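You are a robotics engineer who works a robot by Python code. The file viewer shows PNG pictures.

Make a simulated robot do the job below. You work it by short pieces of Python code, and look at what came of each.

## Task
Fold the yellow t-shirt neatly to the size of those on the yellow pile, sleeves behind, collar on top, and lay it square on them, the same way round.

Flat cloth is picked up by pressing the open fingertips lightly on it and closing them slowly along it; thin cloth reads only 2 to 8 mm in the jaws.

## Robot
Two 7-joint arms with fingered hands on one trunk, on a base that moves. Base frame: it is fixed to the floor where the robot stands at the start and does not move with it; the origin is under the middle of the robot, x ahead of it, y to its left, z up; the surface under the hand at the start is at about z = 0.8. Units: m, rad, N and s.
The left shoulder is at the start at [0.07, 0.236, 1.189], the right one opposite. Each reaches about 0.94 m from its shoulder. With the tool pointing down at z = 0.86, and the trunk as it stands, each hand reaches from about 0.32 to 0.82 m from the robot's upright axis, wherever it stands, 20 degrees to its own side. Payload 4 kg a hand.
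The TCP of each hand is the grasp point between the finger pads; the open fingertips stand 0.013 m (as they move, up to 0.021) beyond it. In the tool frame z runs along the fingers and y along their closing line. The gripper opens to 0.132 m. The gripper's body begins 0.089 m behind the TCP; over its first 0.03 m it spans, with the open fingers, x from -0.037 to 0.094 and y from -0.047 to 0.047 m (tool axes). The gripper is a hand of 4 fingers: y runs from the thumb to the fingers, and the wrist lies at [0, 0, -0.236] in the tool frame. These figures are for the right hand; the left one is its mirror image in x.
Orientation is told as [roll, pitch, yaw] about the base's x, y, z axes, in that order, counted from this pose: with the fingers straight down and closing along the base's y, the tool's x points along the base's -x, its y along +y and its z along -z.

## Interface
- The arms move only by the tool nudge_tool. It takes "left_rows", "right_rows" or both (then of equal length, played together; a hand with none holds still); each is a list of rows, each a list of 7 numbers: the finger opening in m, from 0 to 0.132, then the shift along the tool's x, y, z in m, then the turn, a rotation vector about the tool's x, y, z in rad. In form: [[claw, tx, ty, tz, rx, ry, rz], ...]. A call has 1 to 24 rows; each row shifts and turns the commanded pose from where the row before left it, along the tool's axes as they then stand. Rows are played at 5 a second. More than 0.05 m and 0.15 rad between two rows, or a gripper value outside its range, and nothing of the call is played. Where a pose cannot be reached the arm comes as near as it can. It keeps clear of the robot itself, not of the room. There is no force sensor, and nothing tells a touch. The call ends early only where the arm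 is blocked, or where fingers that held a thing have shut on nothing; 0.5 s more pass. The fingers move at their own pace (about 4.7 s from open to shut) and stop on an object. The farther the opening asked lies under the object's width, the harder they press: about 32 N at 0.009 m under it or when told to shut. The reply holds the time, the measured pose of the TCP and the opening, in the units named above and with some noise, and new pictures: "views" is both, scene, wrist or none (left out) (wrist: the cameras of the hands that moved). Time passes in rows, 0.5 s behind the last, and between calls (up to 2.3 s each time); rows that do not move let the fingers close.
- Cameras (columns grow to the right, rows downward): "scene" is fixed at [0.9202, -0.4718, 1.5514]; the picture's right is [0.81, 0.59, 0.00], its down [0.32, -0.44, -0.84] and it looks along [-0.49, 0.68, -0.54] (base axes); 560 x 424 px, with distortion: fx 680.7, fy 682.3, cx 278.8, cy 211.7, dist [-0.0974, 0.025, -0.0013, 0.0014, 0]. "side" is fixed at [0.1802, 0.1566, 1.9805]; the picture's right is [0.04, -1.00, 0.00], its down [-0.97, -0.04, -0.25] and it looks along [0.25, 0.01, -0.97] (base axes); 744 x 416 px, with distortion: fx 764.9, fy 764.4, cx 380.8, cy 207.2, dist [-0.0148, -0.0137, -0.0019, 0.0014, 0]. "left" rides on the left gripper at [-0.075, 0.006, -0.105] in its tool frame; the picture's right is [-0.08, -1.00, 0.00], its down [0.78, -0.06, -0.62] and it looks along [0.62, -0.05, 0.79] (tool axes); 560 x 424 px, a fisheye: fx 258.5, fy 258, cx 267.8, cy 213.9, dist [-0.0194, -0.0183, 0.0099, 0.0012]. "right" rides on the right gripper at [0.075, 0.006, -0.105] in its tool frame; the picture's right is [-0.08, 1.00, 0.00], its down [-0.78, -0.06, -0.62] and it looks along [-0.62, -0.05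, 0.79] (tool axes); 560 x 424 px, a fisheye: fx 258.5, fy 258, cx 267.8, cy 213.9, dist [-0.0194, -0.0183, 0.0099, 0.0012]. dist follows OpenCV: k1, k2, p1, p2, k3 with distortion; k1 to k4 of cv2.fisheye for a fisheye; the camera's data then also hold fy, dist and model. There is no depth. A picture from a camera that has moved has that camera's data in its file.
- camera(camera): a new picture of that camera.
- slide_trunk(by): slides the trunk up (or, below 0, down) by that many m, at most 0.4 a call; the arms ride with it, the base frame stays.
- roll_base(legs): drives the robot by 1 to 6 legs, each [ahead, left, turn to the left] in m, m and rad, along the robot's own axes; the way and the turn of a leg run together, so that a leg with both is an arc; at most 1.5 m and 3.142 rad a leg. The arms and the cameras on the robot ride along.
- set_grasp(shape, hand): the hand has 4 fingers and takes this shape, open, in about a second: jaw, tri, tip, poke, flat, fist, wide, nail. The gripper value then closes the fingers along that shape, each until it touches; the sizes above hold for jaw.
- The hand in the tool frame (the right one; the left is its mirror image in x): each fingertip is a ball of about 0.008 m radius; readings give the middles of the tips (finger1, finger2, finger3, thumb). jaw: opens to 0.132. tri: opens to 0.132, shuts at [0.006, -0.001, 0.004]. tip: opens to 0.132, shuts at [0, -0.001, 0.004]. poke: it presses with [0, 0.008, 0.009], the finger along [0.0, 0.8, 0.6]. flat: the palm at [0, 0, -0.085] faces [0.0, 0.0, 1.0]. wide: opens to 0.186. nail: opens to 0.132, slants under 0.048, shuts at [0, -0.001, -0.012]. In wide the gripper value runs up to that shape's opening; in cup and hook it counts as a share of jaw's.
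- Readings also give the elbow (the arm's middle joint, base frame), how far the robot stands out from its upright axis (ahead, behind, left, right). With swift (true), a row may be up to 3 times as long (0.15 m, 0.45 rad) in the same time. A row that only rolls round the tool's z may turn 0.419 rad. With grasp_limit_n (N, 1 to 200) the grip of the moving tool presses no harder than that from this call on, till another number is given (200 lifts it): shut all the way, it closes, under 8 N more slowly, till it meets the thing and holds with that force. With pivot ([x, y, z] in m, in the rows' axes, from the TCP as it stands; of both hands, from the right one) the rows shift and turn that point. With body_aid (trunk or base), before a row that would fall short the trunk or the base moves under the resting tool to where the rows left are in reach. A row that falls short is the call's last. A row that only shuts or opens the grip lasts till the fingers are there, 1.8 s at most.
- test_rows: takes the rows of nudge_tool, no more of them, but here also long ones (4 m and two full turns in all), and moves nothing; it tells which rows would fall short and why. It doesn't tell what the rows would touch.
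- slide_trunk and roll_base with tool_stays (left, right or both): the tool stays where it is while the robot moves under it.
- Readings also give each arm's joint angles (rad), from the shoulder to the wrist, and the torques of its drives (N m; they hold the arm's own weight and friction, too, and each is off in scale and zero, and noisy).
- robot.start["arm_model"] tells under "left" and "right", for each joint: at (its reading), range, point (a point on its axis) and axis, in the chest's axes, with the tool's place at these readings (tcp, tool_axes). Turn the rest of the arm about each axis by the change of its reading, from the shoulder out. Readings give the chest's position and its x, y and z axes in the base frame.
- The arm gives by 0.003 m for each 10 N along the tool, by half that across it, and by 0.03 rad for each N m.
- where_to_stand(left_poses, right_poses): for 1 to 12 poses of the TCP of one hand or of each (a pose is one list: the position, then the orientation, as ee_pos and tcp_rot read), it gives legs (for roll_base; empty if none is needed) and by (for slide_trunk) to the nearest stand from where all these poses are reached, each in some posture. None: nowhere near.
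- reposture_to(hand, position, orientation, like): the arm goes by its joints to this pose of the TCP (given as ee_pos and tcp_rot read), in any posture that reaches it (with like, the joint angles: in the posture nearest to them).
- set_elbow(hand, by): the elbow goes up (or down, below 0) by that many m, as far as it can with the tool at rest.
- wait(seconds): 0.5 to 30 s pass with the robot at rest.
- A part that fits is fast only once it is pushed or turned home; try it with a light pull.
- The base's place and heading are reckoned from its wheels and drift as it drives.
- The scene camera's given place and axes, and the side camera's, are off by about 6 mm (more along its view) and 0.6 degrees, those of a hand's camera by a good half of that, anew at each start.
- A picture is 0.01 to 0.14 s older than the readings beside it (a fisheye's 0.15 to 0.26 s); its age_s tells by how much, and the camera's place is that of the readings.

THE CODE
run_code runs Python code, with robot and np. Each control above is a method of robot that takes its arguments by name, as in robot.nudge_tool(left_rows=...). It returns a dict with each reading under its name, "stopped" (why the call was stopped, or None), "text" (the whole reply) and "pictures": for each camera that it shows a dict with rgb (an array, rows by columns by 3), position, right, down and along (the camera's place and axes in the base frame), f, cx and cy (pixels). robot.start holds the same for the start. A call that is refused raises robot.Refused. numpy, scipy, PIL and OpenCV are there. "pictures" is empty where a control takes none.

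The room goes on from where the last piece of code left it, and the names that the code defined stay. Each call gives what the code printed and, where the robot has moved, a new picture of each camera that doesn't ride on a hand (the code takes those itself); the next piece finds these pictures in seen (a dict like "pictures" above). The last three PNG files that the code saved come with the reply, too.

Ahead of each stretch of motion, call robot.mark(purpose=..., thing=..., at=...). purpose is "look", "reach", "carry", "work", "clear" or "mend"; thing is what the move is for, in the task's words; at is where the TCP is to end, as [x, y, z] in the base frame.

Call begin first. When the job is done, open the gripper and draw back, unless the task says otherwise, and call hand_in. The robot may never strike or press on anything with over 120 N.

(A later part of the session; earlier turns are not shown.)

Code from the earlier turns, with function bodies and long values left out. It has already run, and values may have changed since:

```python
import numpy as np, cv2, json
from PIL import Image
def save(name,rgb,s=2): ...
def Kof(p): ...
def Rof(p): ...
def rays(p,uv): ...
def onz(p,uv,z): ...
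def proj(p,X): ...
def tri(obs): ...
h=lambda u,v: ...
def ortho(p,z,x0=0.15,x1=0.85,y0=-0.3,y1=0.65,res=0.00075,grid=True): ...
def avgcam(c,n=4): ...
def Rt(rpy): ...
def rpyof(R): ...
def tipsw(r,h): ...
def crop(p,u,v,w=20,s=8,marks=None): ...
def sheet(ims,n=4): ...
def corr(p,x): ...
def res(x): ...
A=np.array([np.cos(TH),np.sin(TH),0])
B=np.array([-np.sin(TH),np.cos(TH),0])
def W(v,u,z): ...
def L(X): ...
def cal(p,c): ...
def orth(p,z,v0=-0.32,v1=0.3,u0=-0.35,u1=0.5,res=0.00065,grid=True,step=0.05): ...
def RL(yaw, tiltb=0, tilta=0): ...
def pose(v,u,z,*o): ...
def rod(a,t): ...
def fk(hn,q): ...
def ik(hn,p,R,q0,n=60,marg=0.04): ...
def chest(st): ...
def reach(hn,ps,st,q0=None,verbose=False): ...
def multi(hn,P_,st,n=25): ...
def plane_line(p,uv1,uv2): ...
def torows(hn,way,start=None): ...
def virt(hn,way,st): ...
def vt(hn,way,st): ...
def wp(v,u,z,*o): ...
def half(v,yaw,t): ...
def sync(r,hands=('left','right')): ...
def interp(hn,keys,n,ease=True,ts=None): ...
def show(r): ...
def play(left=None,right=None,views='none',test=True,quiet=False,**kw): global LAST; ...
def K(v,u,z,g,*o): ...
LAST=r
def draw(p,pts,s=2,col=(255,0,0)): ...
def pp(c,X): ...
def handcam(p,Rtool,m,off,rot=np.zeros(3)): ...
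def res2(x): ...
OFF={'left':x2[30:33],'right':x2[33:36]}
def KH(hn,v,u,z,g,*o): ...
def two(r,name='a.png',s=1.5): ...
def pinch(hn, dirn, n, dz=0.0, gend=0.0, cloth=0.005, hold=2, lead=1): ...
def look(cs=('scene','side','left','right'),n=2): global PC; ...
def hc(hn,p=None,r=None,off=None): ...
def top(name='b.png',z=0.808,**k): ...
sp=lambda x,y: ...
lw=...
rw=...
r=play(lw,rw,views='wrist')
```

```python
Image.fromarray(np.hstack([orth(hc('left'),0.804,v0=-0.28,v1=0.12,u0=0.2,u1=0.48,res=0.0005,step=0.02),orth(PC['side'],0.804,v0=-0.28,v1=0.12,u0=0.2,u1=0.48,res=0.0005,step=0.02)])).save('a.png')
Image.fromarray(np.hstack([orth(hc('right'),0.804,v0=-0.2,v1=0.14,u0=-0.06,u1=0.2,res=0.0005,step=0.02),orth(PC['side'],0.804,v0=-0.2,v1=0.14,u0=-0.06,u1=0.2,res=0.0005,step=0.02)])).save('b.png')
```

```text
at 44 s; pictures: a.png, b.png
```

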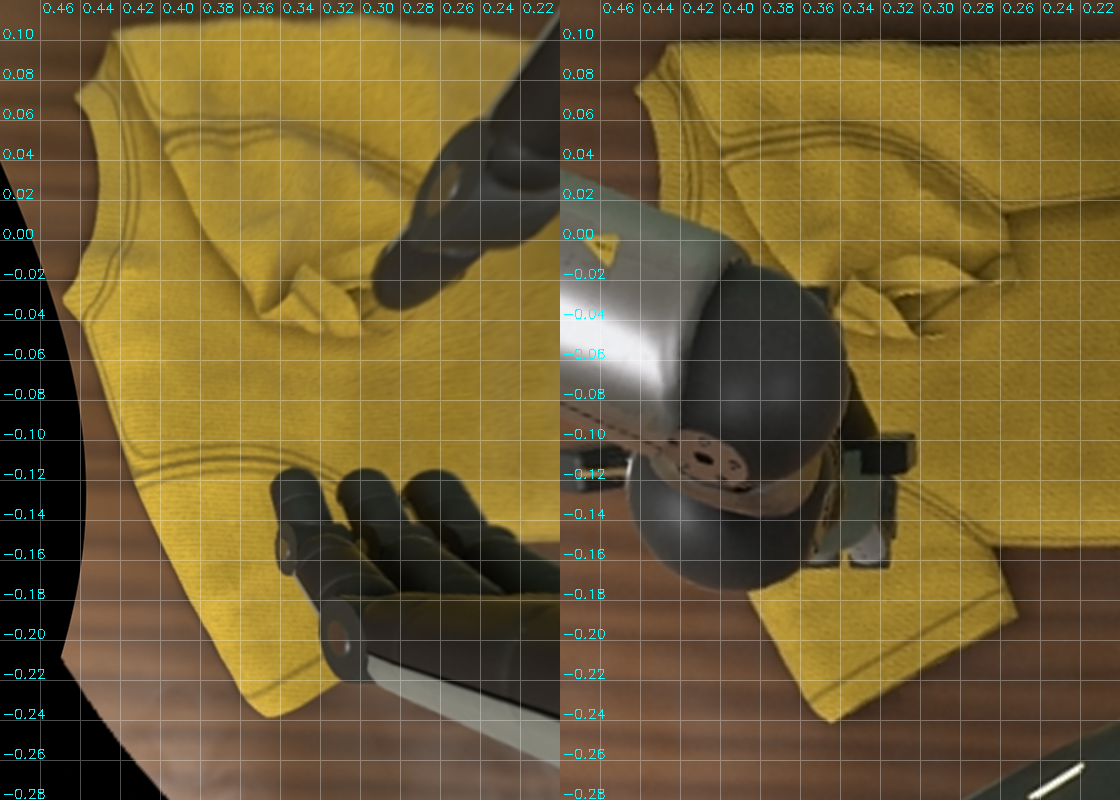

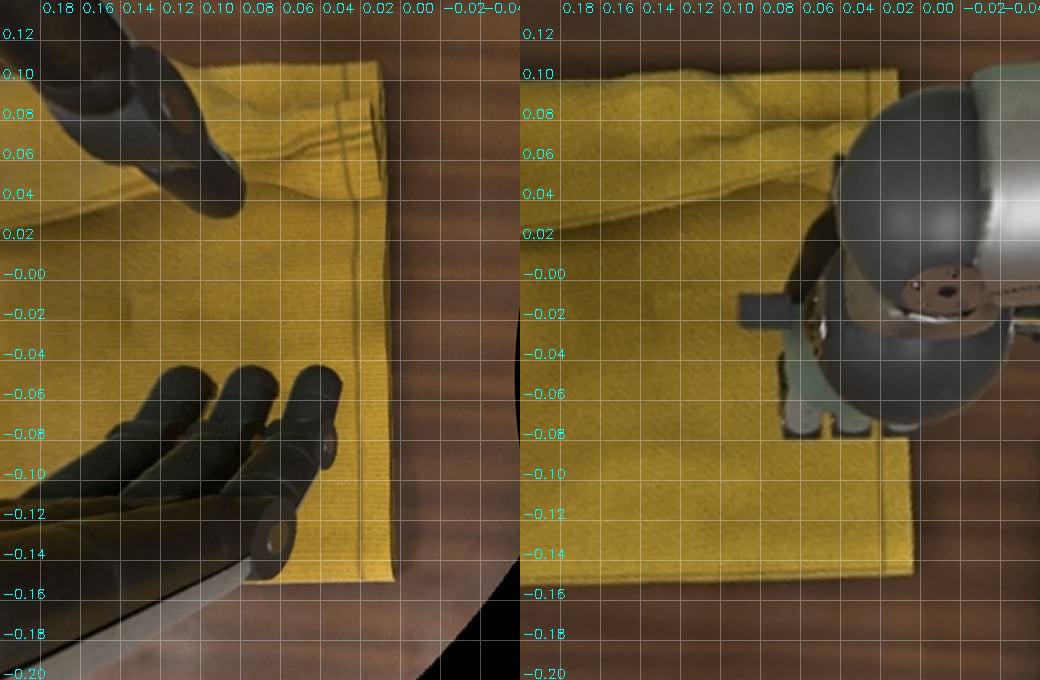

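```python
robot.mark(purpose='reach',thing='yellow t-shirt, near sleeve and hem corner',at=[float(a) for a in W(-0.218,0.34,0.815)])
lw=interp('left',[KH('left',-0.205,0.34,0.845,0.044,90,1),KH('left',-0.218,0.34,0.8155,0.044,90)],12,ts=[0,0.65,1])
rw=interp('right',[KH('right',-0.12,0.034,0.843,0.044,90,1),KH('right',-0.131,0.033,0.8145,0.044,90)],12,ts=[0,0.65,1])
r=play(lw,rw,views='wrist',grasp_limit_n=10); two(r)
```

```text
left L [-0.2149  0.3407  0.8148] err [ 0.0012 -0.     -0.0007] rot err [-0.002  0.001 -0.002] gap 0.0426
   tips [ 0.0298  0.0057  0.0306  0.0055  0.0304  0.0052 -0.032   0.0042] 
   q [1.445, 0.532, -2.194, 2.405, -1.15, -0.572, 0.223] tau [13.94, 0.48, 6.41, 4.76, 0.07, -0.05, -0.03]
right L [-0.1332  0.0292  0.8151] err [0.0006 0.0009 0.0006] rot err [-0.004 -0.006  0.   ] gap 0.0424
   tips [ 0.0298  0.0055  0.0302  0.006   0.0293  0.0053 -0.031   0.0038] 
   q [1.48, 0.597, -2.089, 2.204, -1.143, -0.396, -0.04] tau [15.18, -0.22, 4.31, 1.4, 0.23, 0.32, -0.05]
t 46.8 stopped None chest [0.0713, 0.1482, 1.2887]
at 47 s; pictures: scene, side, a.png
```

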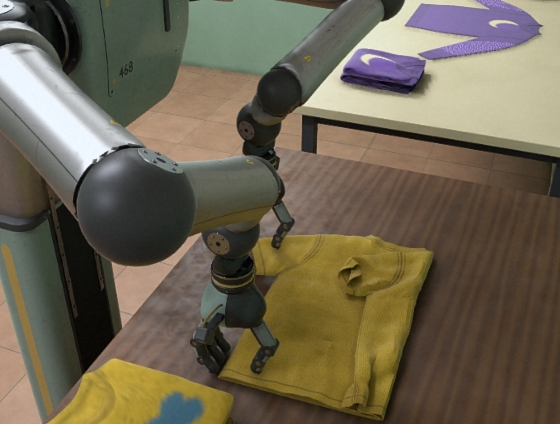

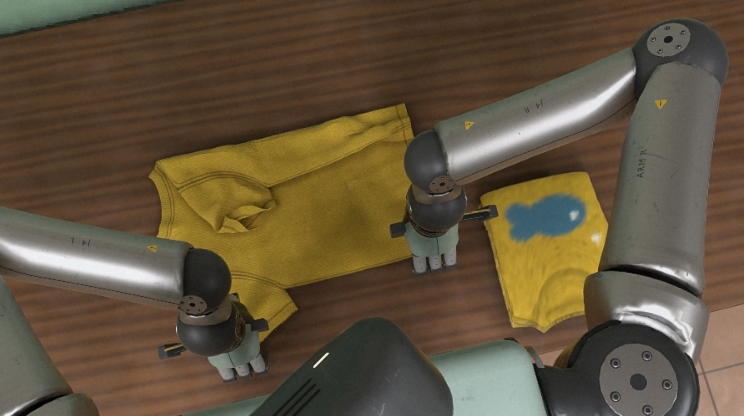

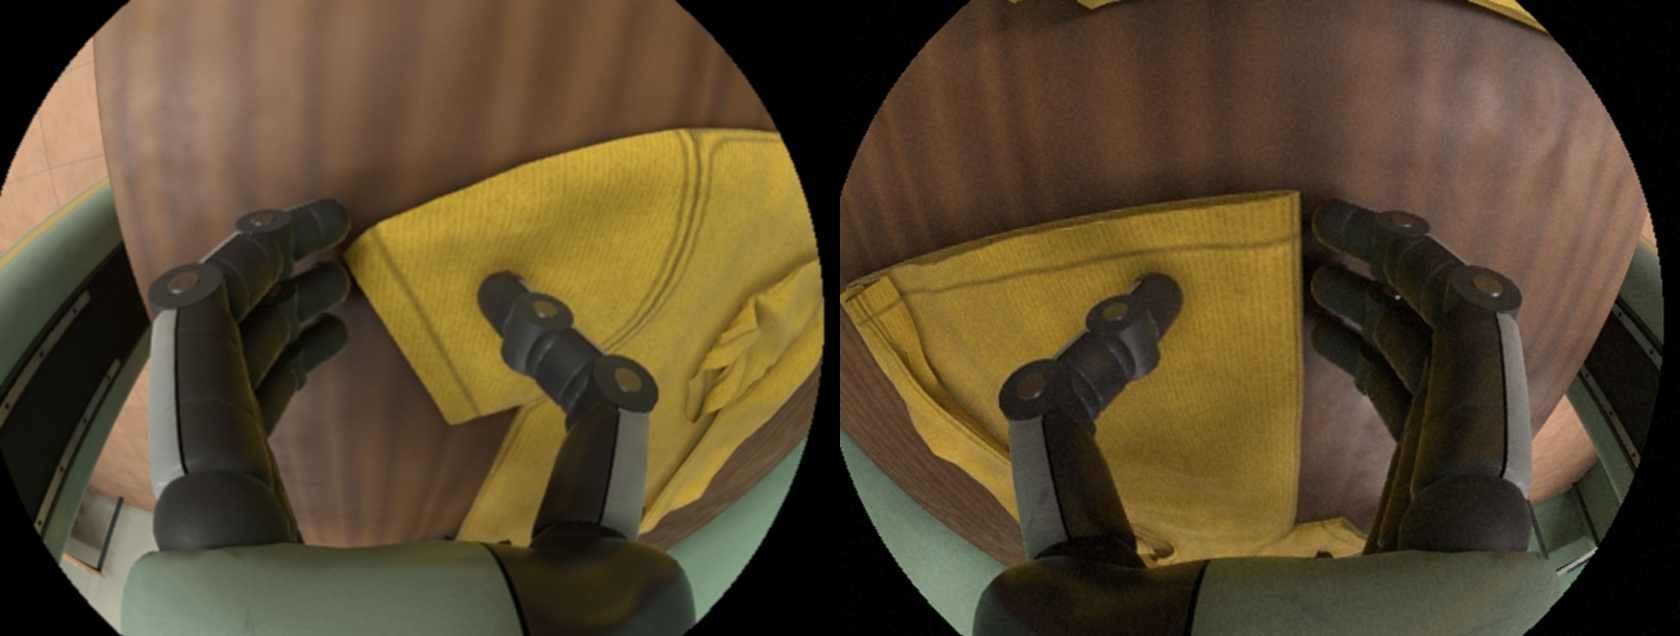

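```python
robot.mark(purpose='work',thing='yellow t-shirt, pinch the near edge',at=[float(a) for a in W(-0.2,0.34,0.8135)])
r=play(pinch('left',A,7,dz=-0.002,hold=3),pinch('right',A,7,dz=-0.0022,hold=3),views='wrist',grasp_limit_n=10)
Image.fromarray(np.hstack([crop(r['pictures'][c],265,200,w=100,s=4) for c in('left','right')])).save('a.png')
```

```text
left L [-0.1948  0.3402  0.8133] err [ 0.0019 -0.0003 -0.0002] rot err [-0.002  0.001 -0.002] gap 0.0084
   tips [ 0.0077  0.0032  0.0107  0.0039  0.0078  0.0037 -0.006   0.0014] 
   q [1.459, 0.559, -2.175, 2.36, -1.133, -0.527, 0.15] tau [13.81, -0.26, 6.72, 4.42, 0.04, -0.09, -0.02]
right L [-0.1142  0.0293  0.8129] err [0.0001 0.0008 0.0006] rot err [-0.004 -0.003  0.   ] gap 0.0111
   tips [ 0.009   0.004   0.0131  0.0052  0.0114  0.0036 -0.009   0.0014] 
   q [1.484, 0.599, -2.077, 2.149, -1.133, -0.36, -0.093] tau [16.45, -0.26, 4.52, 1.07, -0.14, 0.31, 0.03]
t 49.5 stopped None chest [0.0715, 0.1483, 1.2886]
at 50 s; pictures: scene, side, a.png
```

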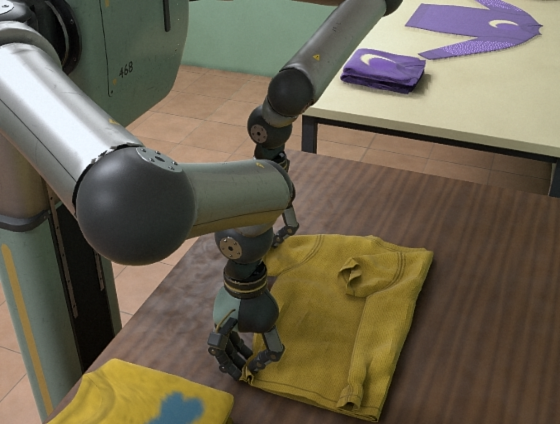

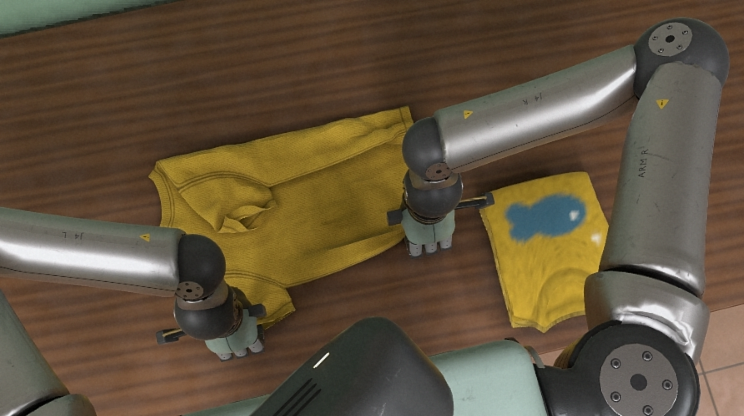

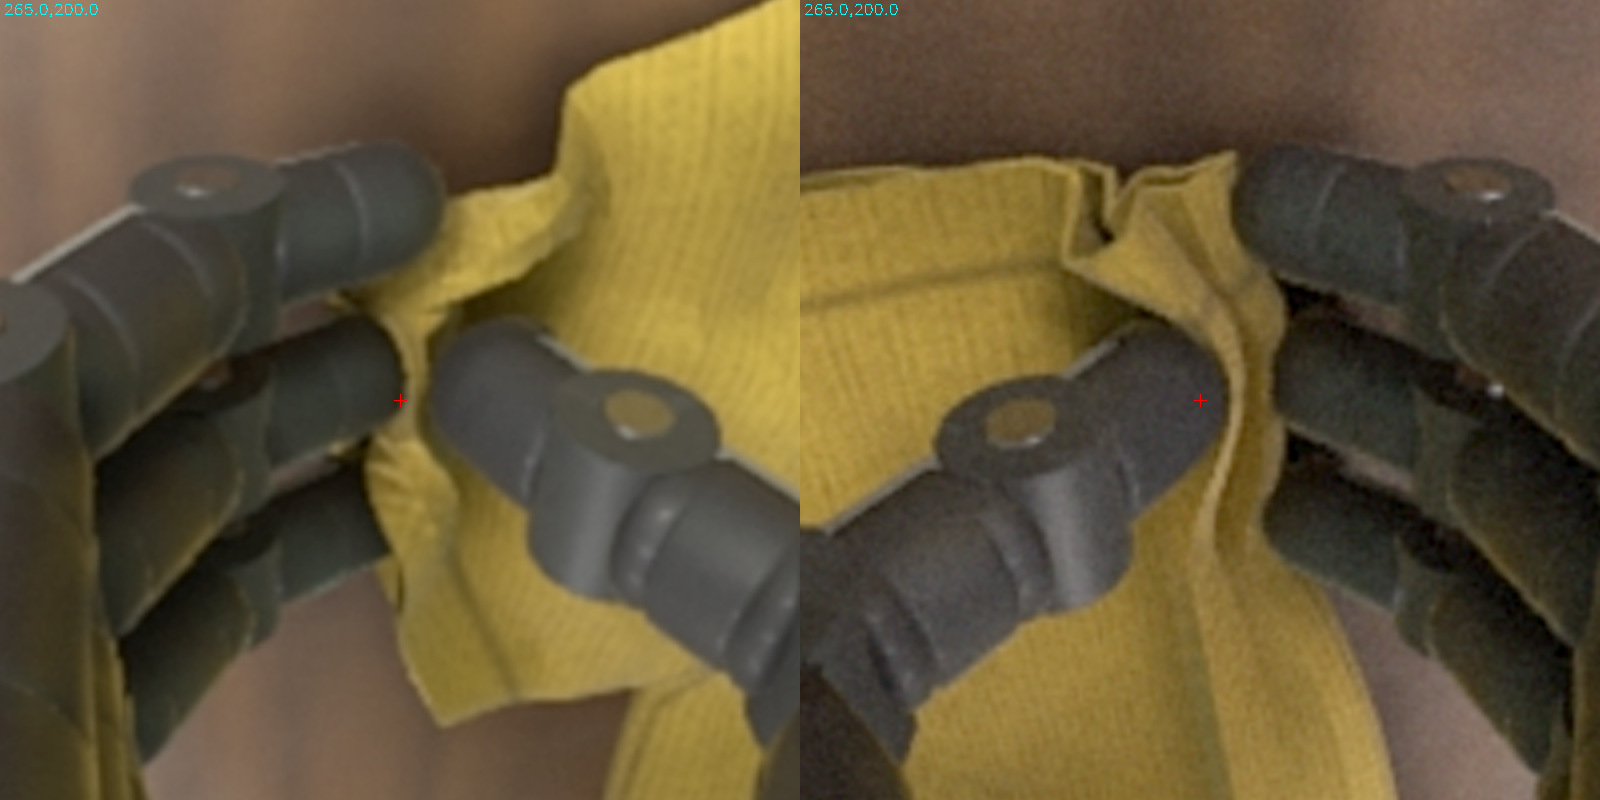

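```python
robot.mark(purpose='work',thing='yellow t-shirt, fold the near side in',at=[float(a) for a in W(0.045,0.338,0.84)])
lw=interp('left',[KH('left',-0.15,0.34,0.853,0,90,-4),KH('left',-0.07,0.34,0.905,0,90,-12),KH('left',0.025,0.338,0.862,0,90,-24)],18,ts=[0,0.25,0.62,1])
rw=interp('right',[KH('right',-0.098,0.033,0.827,0,90,-6),KH('right',-0.074,0.033,0.846,0,90,-18),KH('right',-0.046,0.034,0.838,0,90,-33)],18,ts=[0,0.25,0.62,1])
r=play(lw,rw,views='wrist'); two(r); top()
Image.fromarray(crop(PC['scene'],330,310,w=115,s=4)).save('c.png')
```

```text
left L [0.0297 0.3384 0.861 ] err [ 0.0028  0.0001 -0.001 ] rot err [ 0.005 -0.003  0.003] gap 0.0004
   tips [ 0.0014  0.003   0.0107  0.0065  0.0042  0.0026 -0.0064  0.002 ] 
   q [1.616, 0.3, -2.14, 1.297, -1.278, 0.532, -0.606] tau [22.8, 0.22, 8.34, -0.86, -0.42, 0.18, 0.02]
right L [-0.0478  0.0303  0.8379] err [ 0.0009  0.0011 -0.0001] rot err [ 0.001 -0.005 -0.002] gap 0.0061
   tips [ 0.0056  0.0023  0.0123  0.0055  0.006   0.0034 -0.0075  0.0012] 
   q [1.543, 0.319, -2.138, 1.398, -1.295, 0.562, -0.572] tau [22.4, -0.09, 4.94, -1.56, -0.58, 0.64, 0.03]
t 53.6 stopped None chest [0.074, 0.1488, 1.2899]
at 54 s; pictures: scene, side, a.png, b.png, c.png
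```

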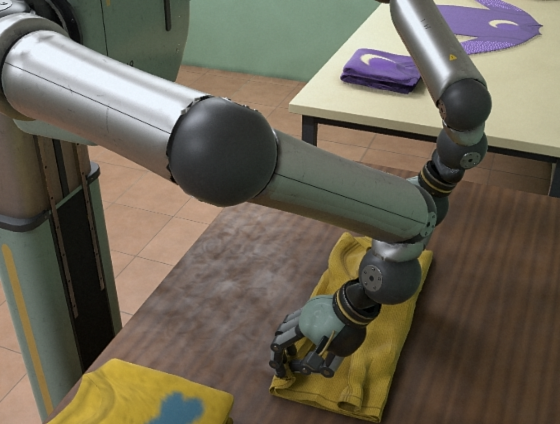

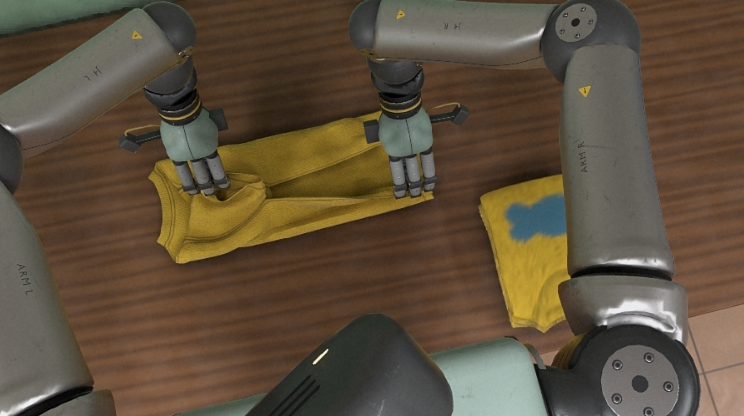

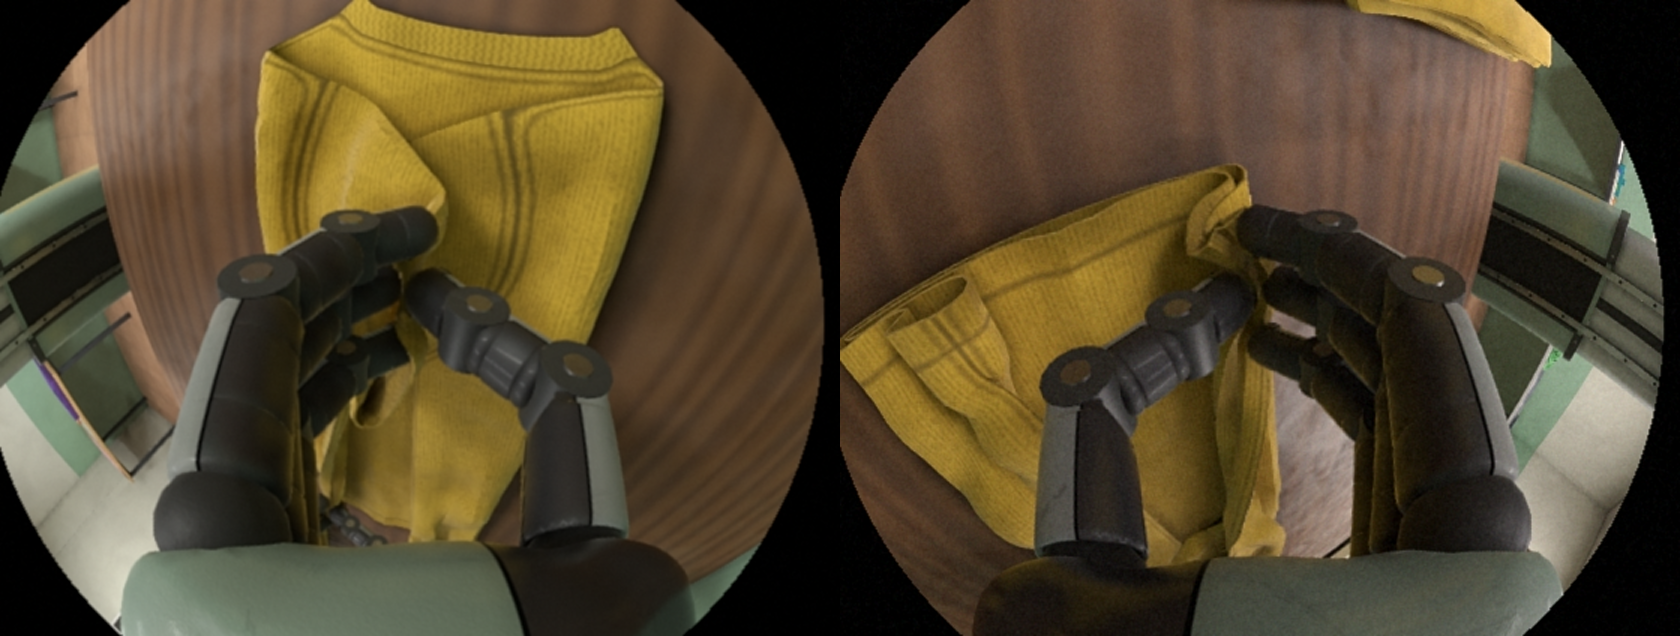

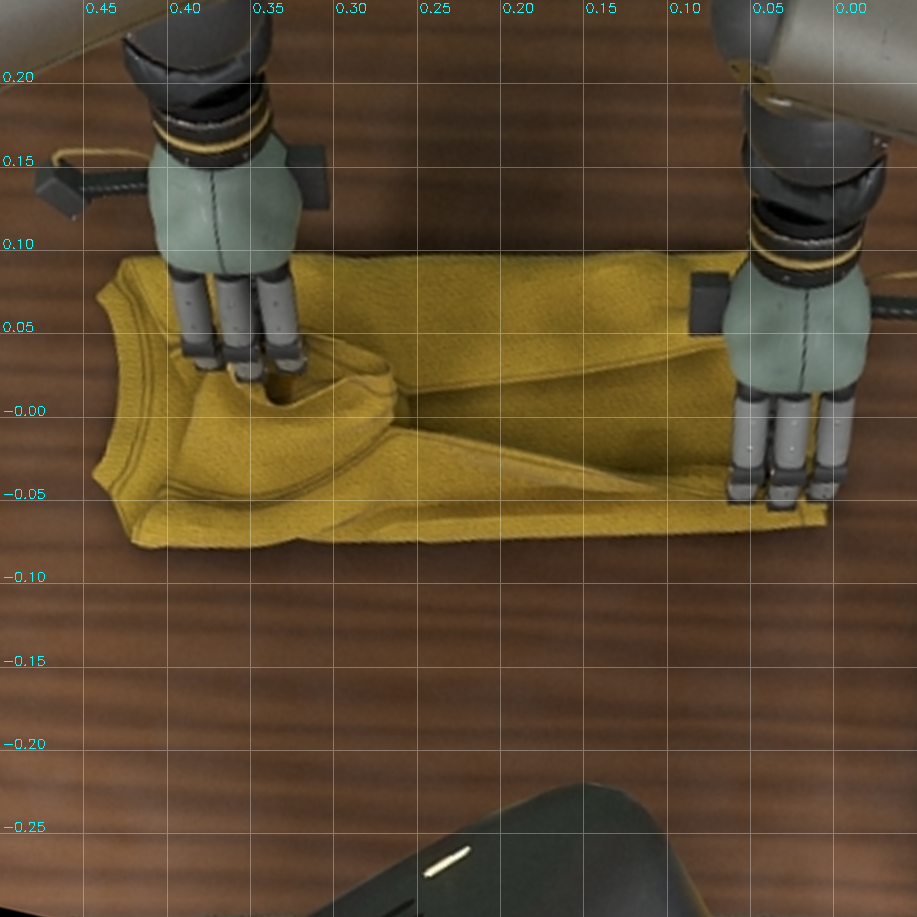

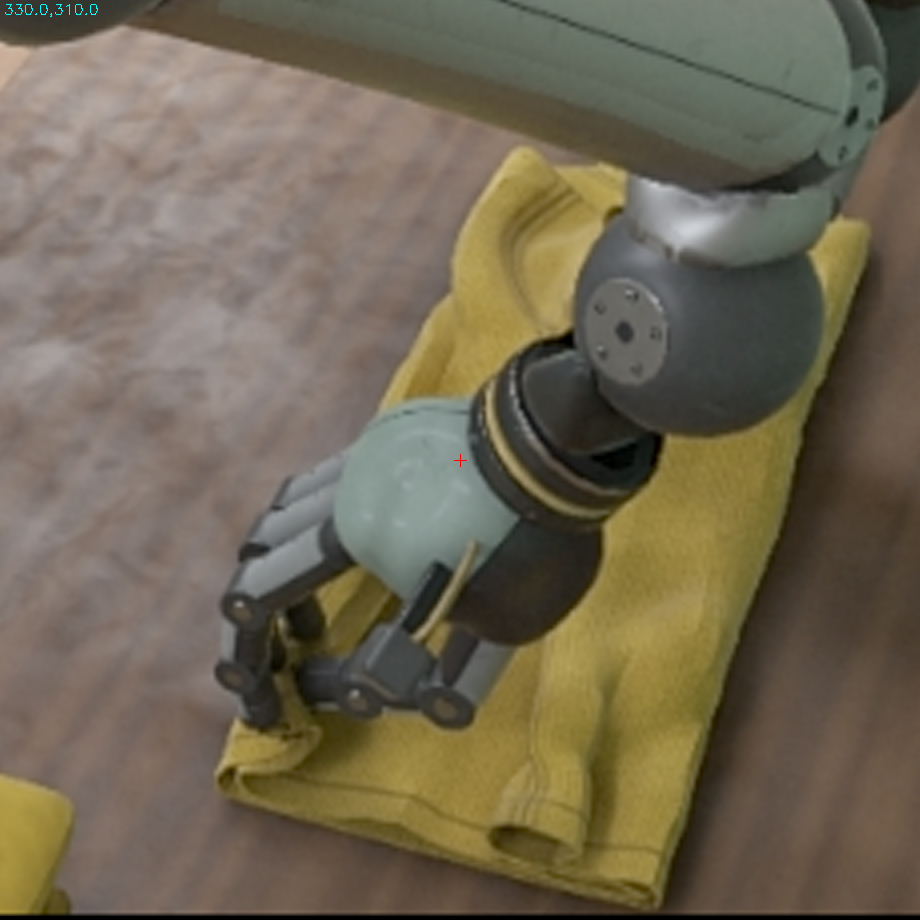

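```python
lw=interp('left',[KH('left',0.035,0.338,0.843,0,90,-27)],5,ease=False)
rw=interp('right',[KH('right',-0.055,0.034,0.827,0,90,-30)],5,ease=False)
r=play(lw,rw,quiet=True)
robot.mark(purpose='clear',thing='yellow t-shirt, near flap',at=[float(a) for a in W(0.1,0.335,0.89)])
lw=interp('left',[KH('left',0.043,0.338,0.849,0.024,90,-22),KH('left',0.085,0.338,0.85,0.03,90,-5),KH('left',0.11,0.338,0.90,0.044,90,0)],16,ts=[0,0.35,0.72,1],ease=False)
rw=interp('right',[KH('right',-0.044,0.034,0.833,0.02,90,-18),KH('right',0.012,0.034,0.8345,0.022,90,8),KH('right',0.03,0.02,0.88,0.044,90,0)],16,ts=[0,0.3,0.75,1],ease=False)
r=play(lw,rw,views='wrist'); two(r); top()
Image.fromarray(crop(PC['scene'],330,310,w=115,s=4)).save('c.png')
```

```text
left L [0.1139 0.3385 0.8995] err [ 0.002   0.0001 -0.0005] rot err [ 0.001  0.005 -0.002] gap 0.0416
   tips [ 0.0302  0.0062  0.0299  0.0062  0.0299  0.0068 -0.031   0.0041] 
   q [1.726, 0.419, -2.066, 1.489, -1.152, 0.175, -0.487] tau [21.67, -1.06, 9.25, -1.28, -0.02, -0.09, -0.01]
right L [0.0281 0.0164 0.8796] err [ 0.0008  0.0011 -0.0004] rot err [0.002 0.001 0.   ] gap 0.043
   tips [ 0.0298  0.0046  0.0295  0.0048  0.0296  0.0043 -0.031   0.0042] 
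   q [1.703, 0.557, -2.058, 1.824, -1.138, 0.003, -0.344] tau [20.24, -0.56, 6.36, -2.62, -0.02, 0.24, 0.05]
t 59.3 stopped None chest [0.0732, 0.148, 1.2868]
at 59 s; pictures: scene, side, a.png, b.png, c.png
```

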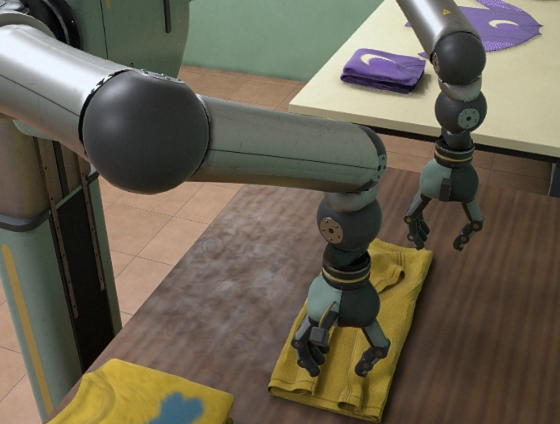

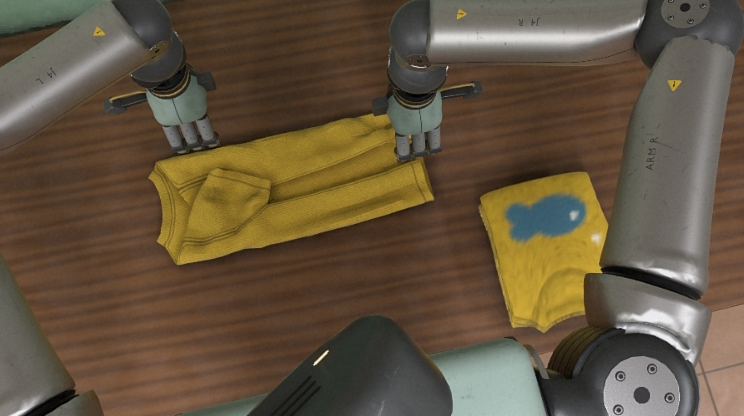

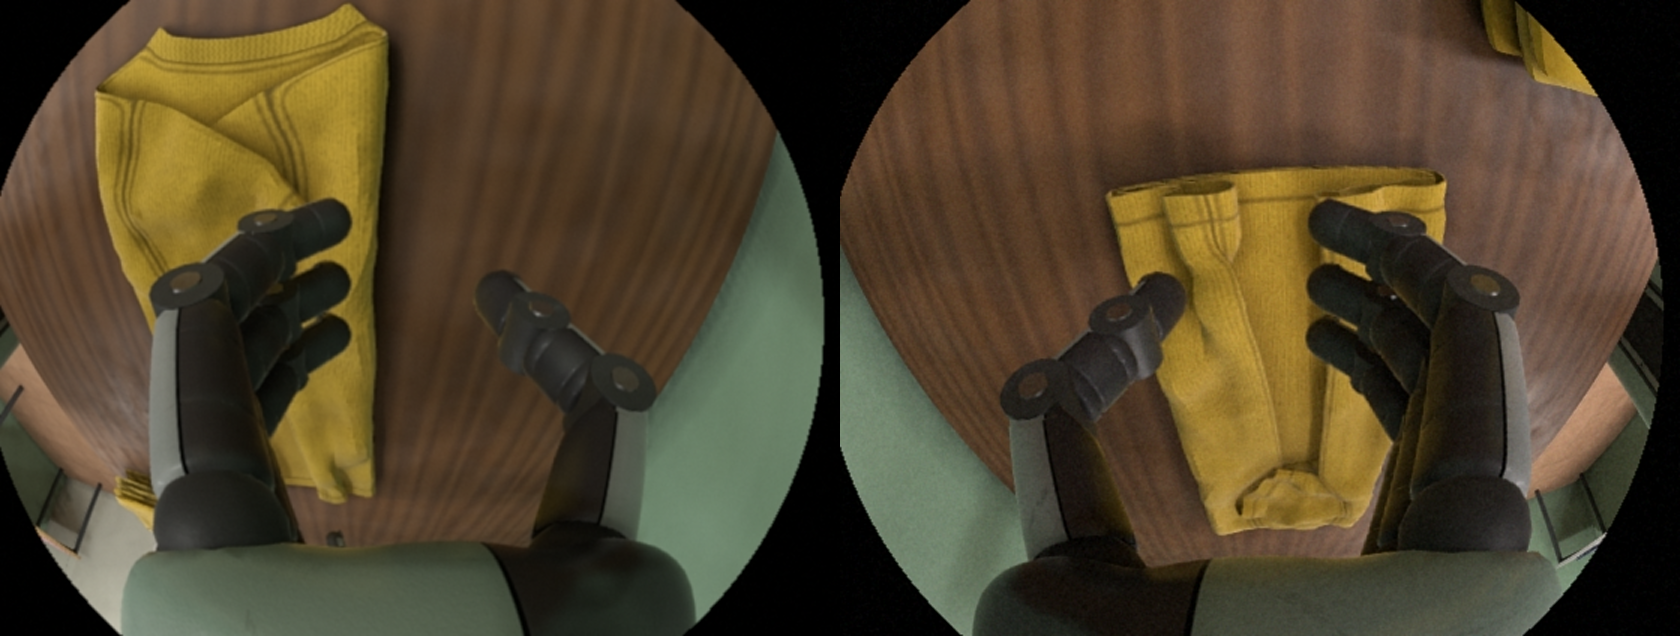

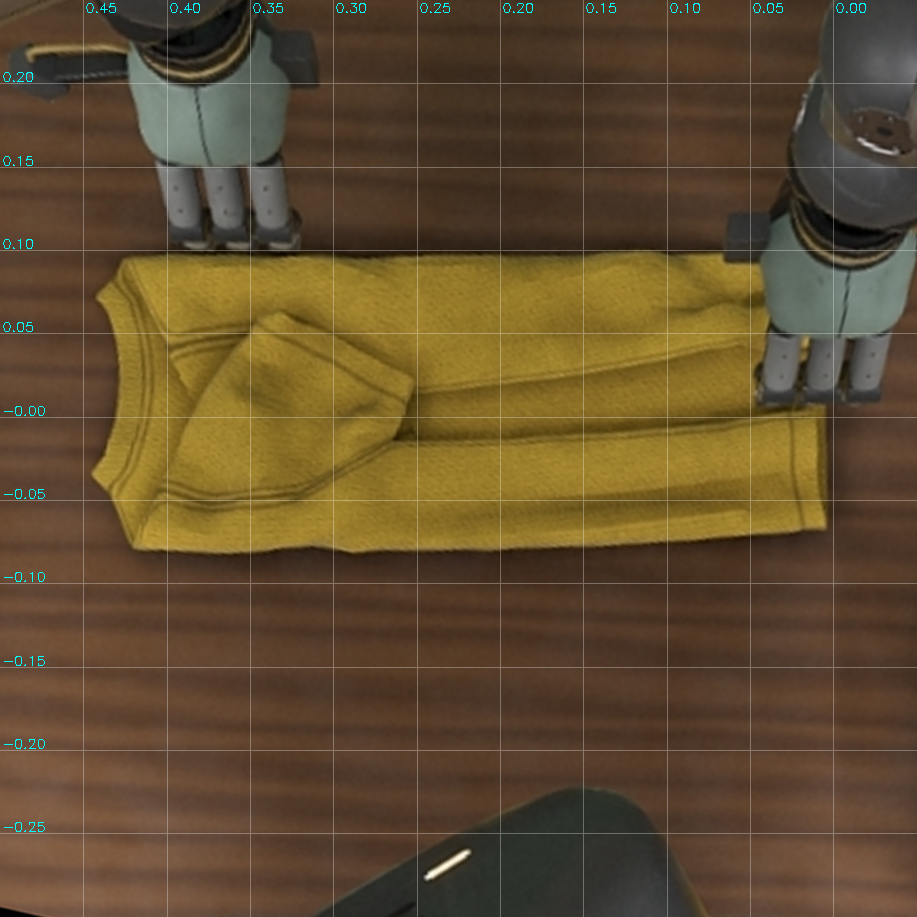

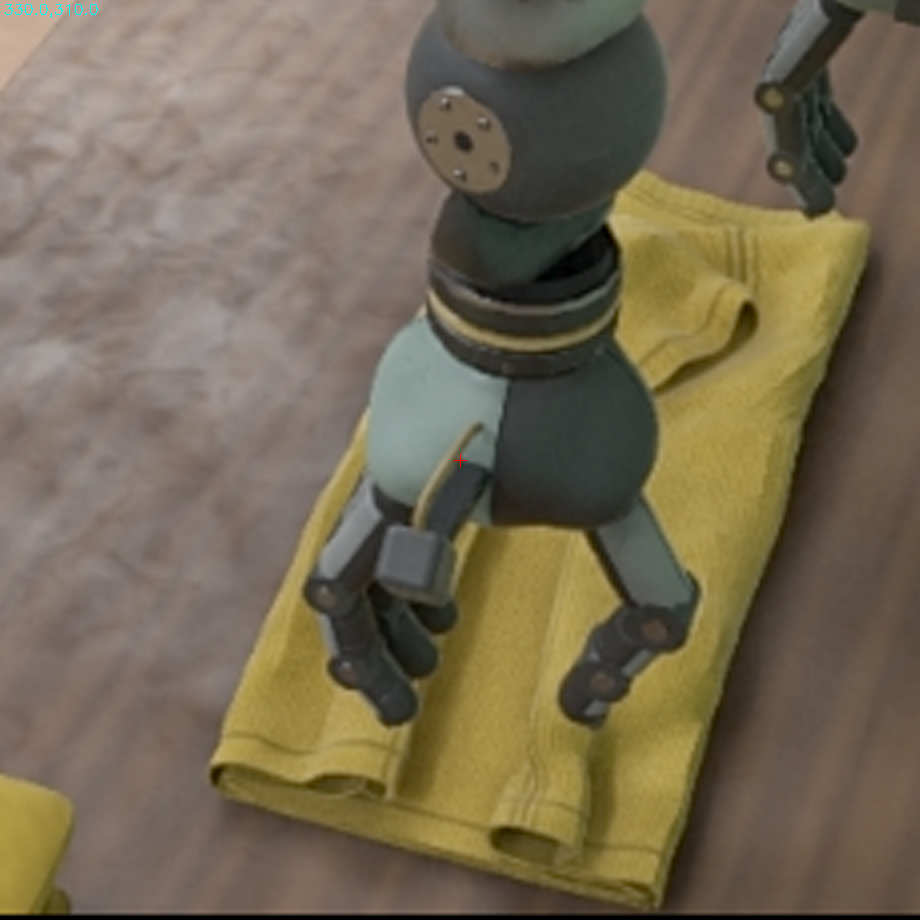

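```python
for sp_ in (0,6):
  for sep in (0.115,0.125,0.135):
    lw=[KH('left',-0.03,0.15,0.89,0.046,150),KH('left',0.0165-sep/2,0.028,0.85,0.046,180,sp_),KH('left',0.0165-sep/2,0.028,0.813,0.046,180,sp_),KH('left',0.0165-sep/2,0.15,0.93,0,180,sp_),KH('left',0.0165-sep/2,0.23,0.98,0,180,sp_,-8)]
    rw=[KH('right',0.085,0.02,0.88,0.046,165),KH('right',0.0165+sep/2,0.028,0.85,0.046,180,-sp_),KH('right',0.0165+sep/2,0.028,0.813,0.046,180,-sp_),KH('right',0.0165+sep/2,0.15,0.93,0,180,-sp_),KH('right',0.0165+sep/2,0.23,0.98,0,180,-sp_,-8)]
    t=robot.test_rows(left_rows=torows('left',lw),right_rows=torows('right',rw))['text']
    print(sp_,sep,[l[:200] for l in t.split('\n') if 'fingertips' not in l])
```

```text
0 0.115 ['right hand would fall short: row 5 (row 5: the arm would meet the other arm; short by 0.019 m and 0.035 rad; the last pose is in reach with the trunk moved by 0.15 m; with body_aid the robot looks for']
0 0.125 ['every row is in reach']
0 0.135 ['every row is in reach']
6 0.115 ['every row is in reach']
6 0.125 ['every row is in reach']
6 0.135 ['every row is in reach']
at 59 s; pictures: scene, side
```

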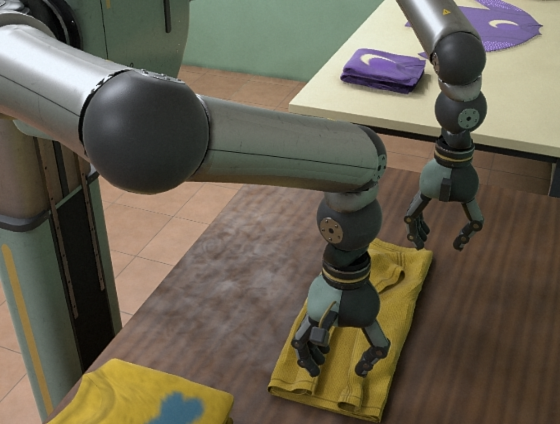

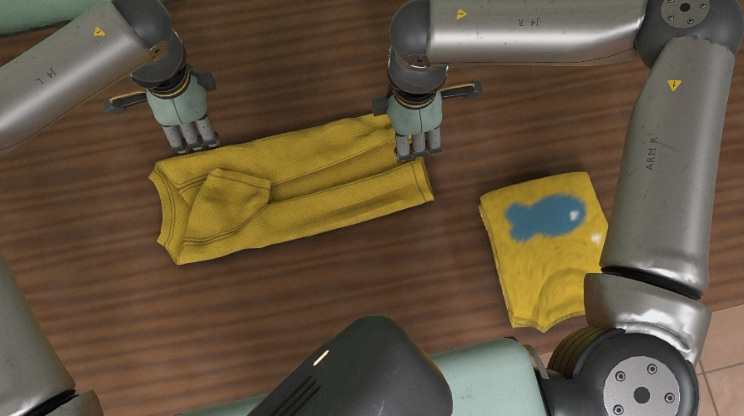

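```python
robot.mark(purpose='reach',thing='yellow t-shirt, hem corners',at=[float(a) for a in W(0.077,0.026,0.815)])
lw=interp('left',[KH('left',-0.02,0.16,0.89,0.05,150,3),KH('left',-0.044,0.026,0.845,0.05,180,4)],18,ts=[0,0.58,1])
rw=interp('right',[KH('right',0.078,0.02,0.872,0.05,155,-3),KH('right',0.078,0.028,0.845,0.05,180,-4)],18,ts=[0,0.58,1])
r=play(lw,rw,views='wrist'); two(r); look()
Image.fromarray(np.hstack([orth(hc(hn),0.806,v0=-0.14,v1=0.16,u0=-0.08,u1=0.16,res=0.0004,step=0.02) for hn in('left','right')])).save('b.png')
```

```text
left L [-0.0398  0.0262  0.8448] err [ 0.0023 -0.0002 -0.0002] rot err [ 0.     0.006 -0.001] gap 0.0477
   tips [ 0.0329  0.006   0.0326  0.0059  0.0331  0.0064 -0.0337  0.0034] 
   q [1.461, -0.272, -1.873, 1.323, -1.285, -0.106, 1.618] tau [18.11, -1.5, 9.67, 0.93, 0.11, -0.18, -0.05]
right L [0.0762 0.0234 0.8445] err [ 0.0012  0.0003 -0.0005] rot err [-0.     0.     0.002] gap 0.0489
   tips [ 0.0324  0.0046  0.0332  0.0051  0.033   0.0051 -0.0344  0.0041] 
   q [1.696, 0.372, -2.215, 1.51, -1.009, 0.209, -2.014] tau [22.46, 0.21, 5.01, -3.13, -0.05, 0.13, 0.02]
t 64.0 stopped None chest [0.0732, 0.1469, 1.287]
at 64 s; pictures: scene, side, a.png, b.png
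```

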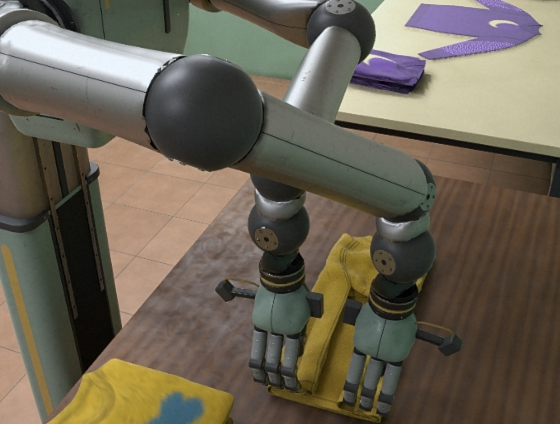

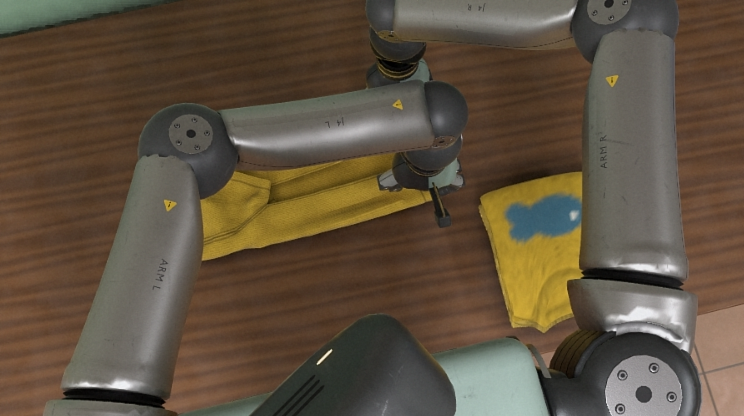

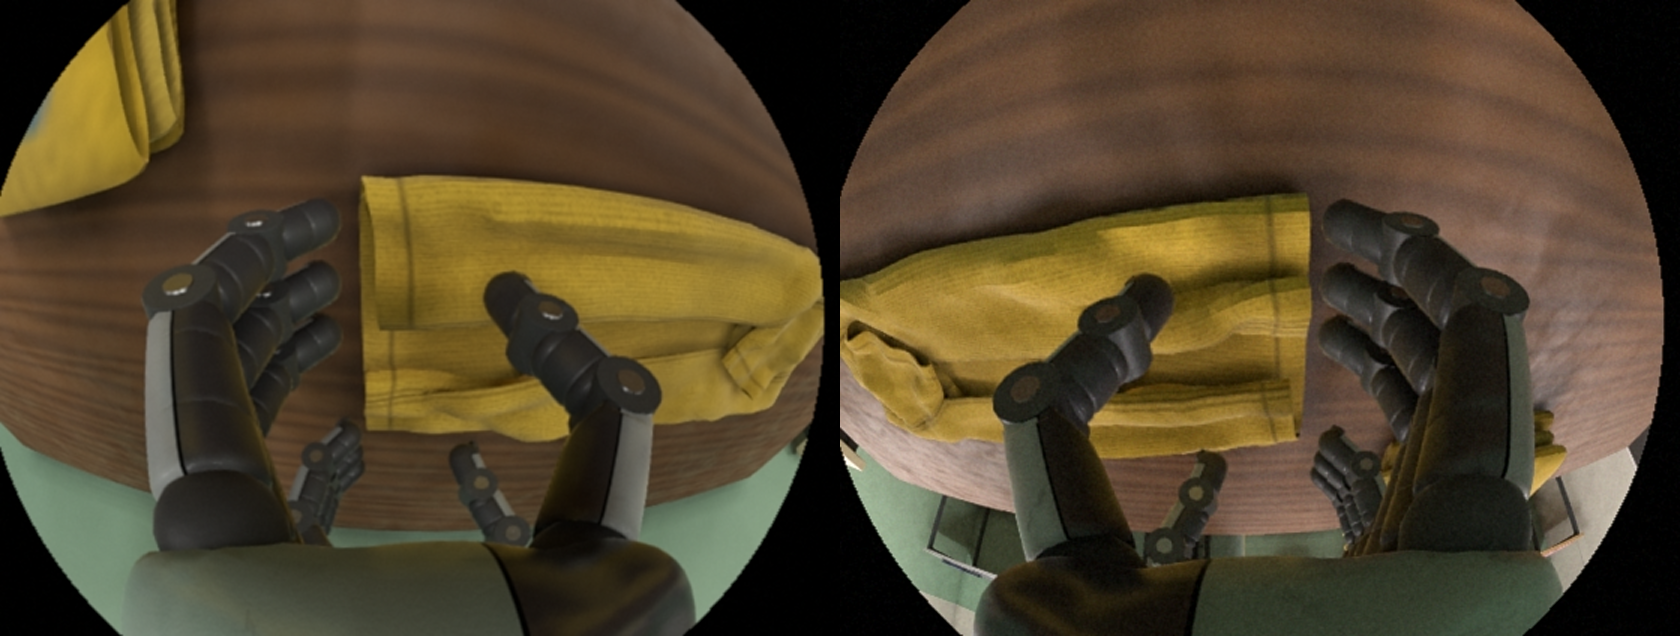

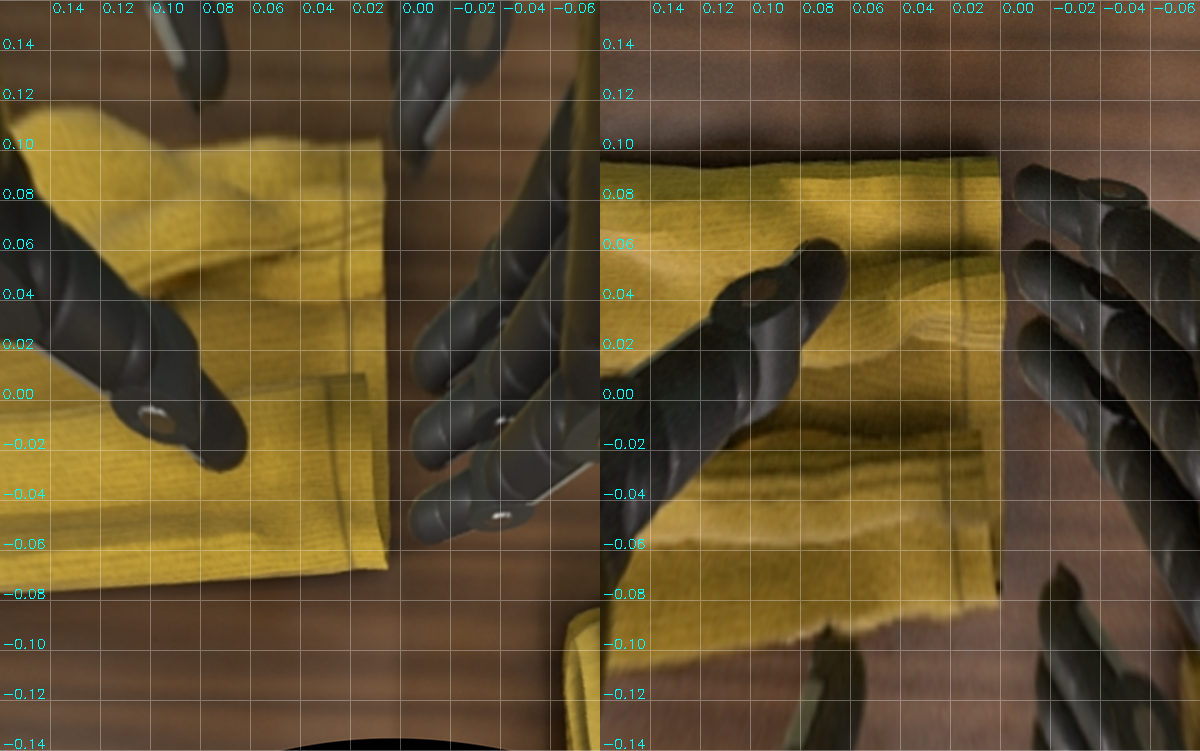

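```python
OFF['right']=0.005*A+0.009*B
robot.mark(purpose='work',thing='yellow t-shirt, pinch the hem',at=[float(a) for a in W(0.077,0.048,0.814)])
lw=interp('left',[KH('left',-0.045,0.027,0.8135,0.05,180,4)],6)
rw=interp('right',[KH('right',0.077,0.027,0.8132,0.05,180,-4)],6)
def close_on(w,dirn,n=8,cloth=0.008,hold=3):
    p,R,g=w[-1]; w=w+[(p,R,g)]
    w+=[(p+dirn*(g-gi)/2,R,gi) for gi in np.linspace(g,cloth+0.005,n+1)[1:]]
    return w+[(p+dirn*(g-cloth)/2,R,0.0)]*hold
r=play(close_on(lw,B),close_on(rw,B),views='wrist',grasp_limit_n=10)
Image.fromarray(np.hstack([crop(r['pictures'][c],265,200,w=100,s=4) for c in('left','right')])).save('a.png')
look(); Image.fromarray(crop(PC['scene'],330,360,w=75,s=6)).save('c.png')
```

```text
left L [-0.0412  0.0482  0.8136] err [ 0.002  -0.0003  0.0001] rot err [ 0.001  0.004 -0.001] gap 0.0109
   tips [ 0.0105  0.0039  0.0132  0.0047  0.0101  0.0034 -0.0092  0.0007] 
   q [1.419, -0.223, -1.93, 1.356, -1.225, -0.147, 1.606] tau [17.86, -2.78, 9.13, 0.89, -0.06, -0.07, -0.03]
right L [0.0728 0.0388 0.8137] err [ 0.0008 -0.      0.0005] rot err [-0.     0.     0.001] gap 0.0115
   tips [ 0.0099  0.0044  0.0148  0.0047  0.0106  0.0054 -0.0087  0.0008] 
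   q [1.627, 0.325, -2.218, 1.456, -0.977, 0.18, -2.007] tau [21.58, -0.4, 4.4, -1.27, 0.05, 0.37, 0.03]
t 68.1 stopped None chest [0.0729, 0.1469, 1.2882]
at 68 s; pictures: scene, side, a.png, c.png
```

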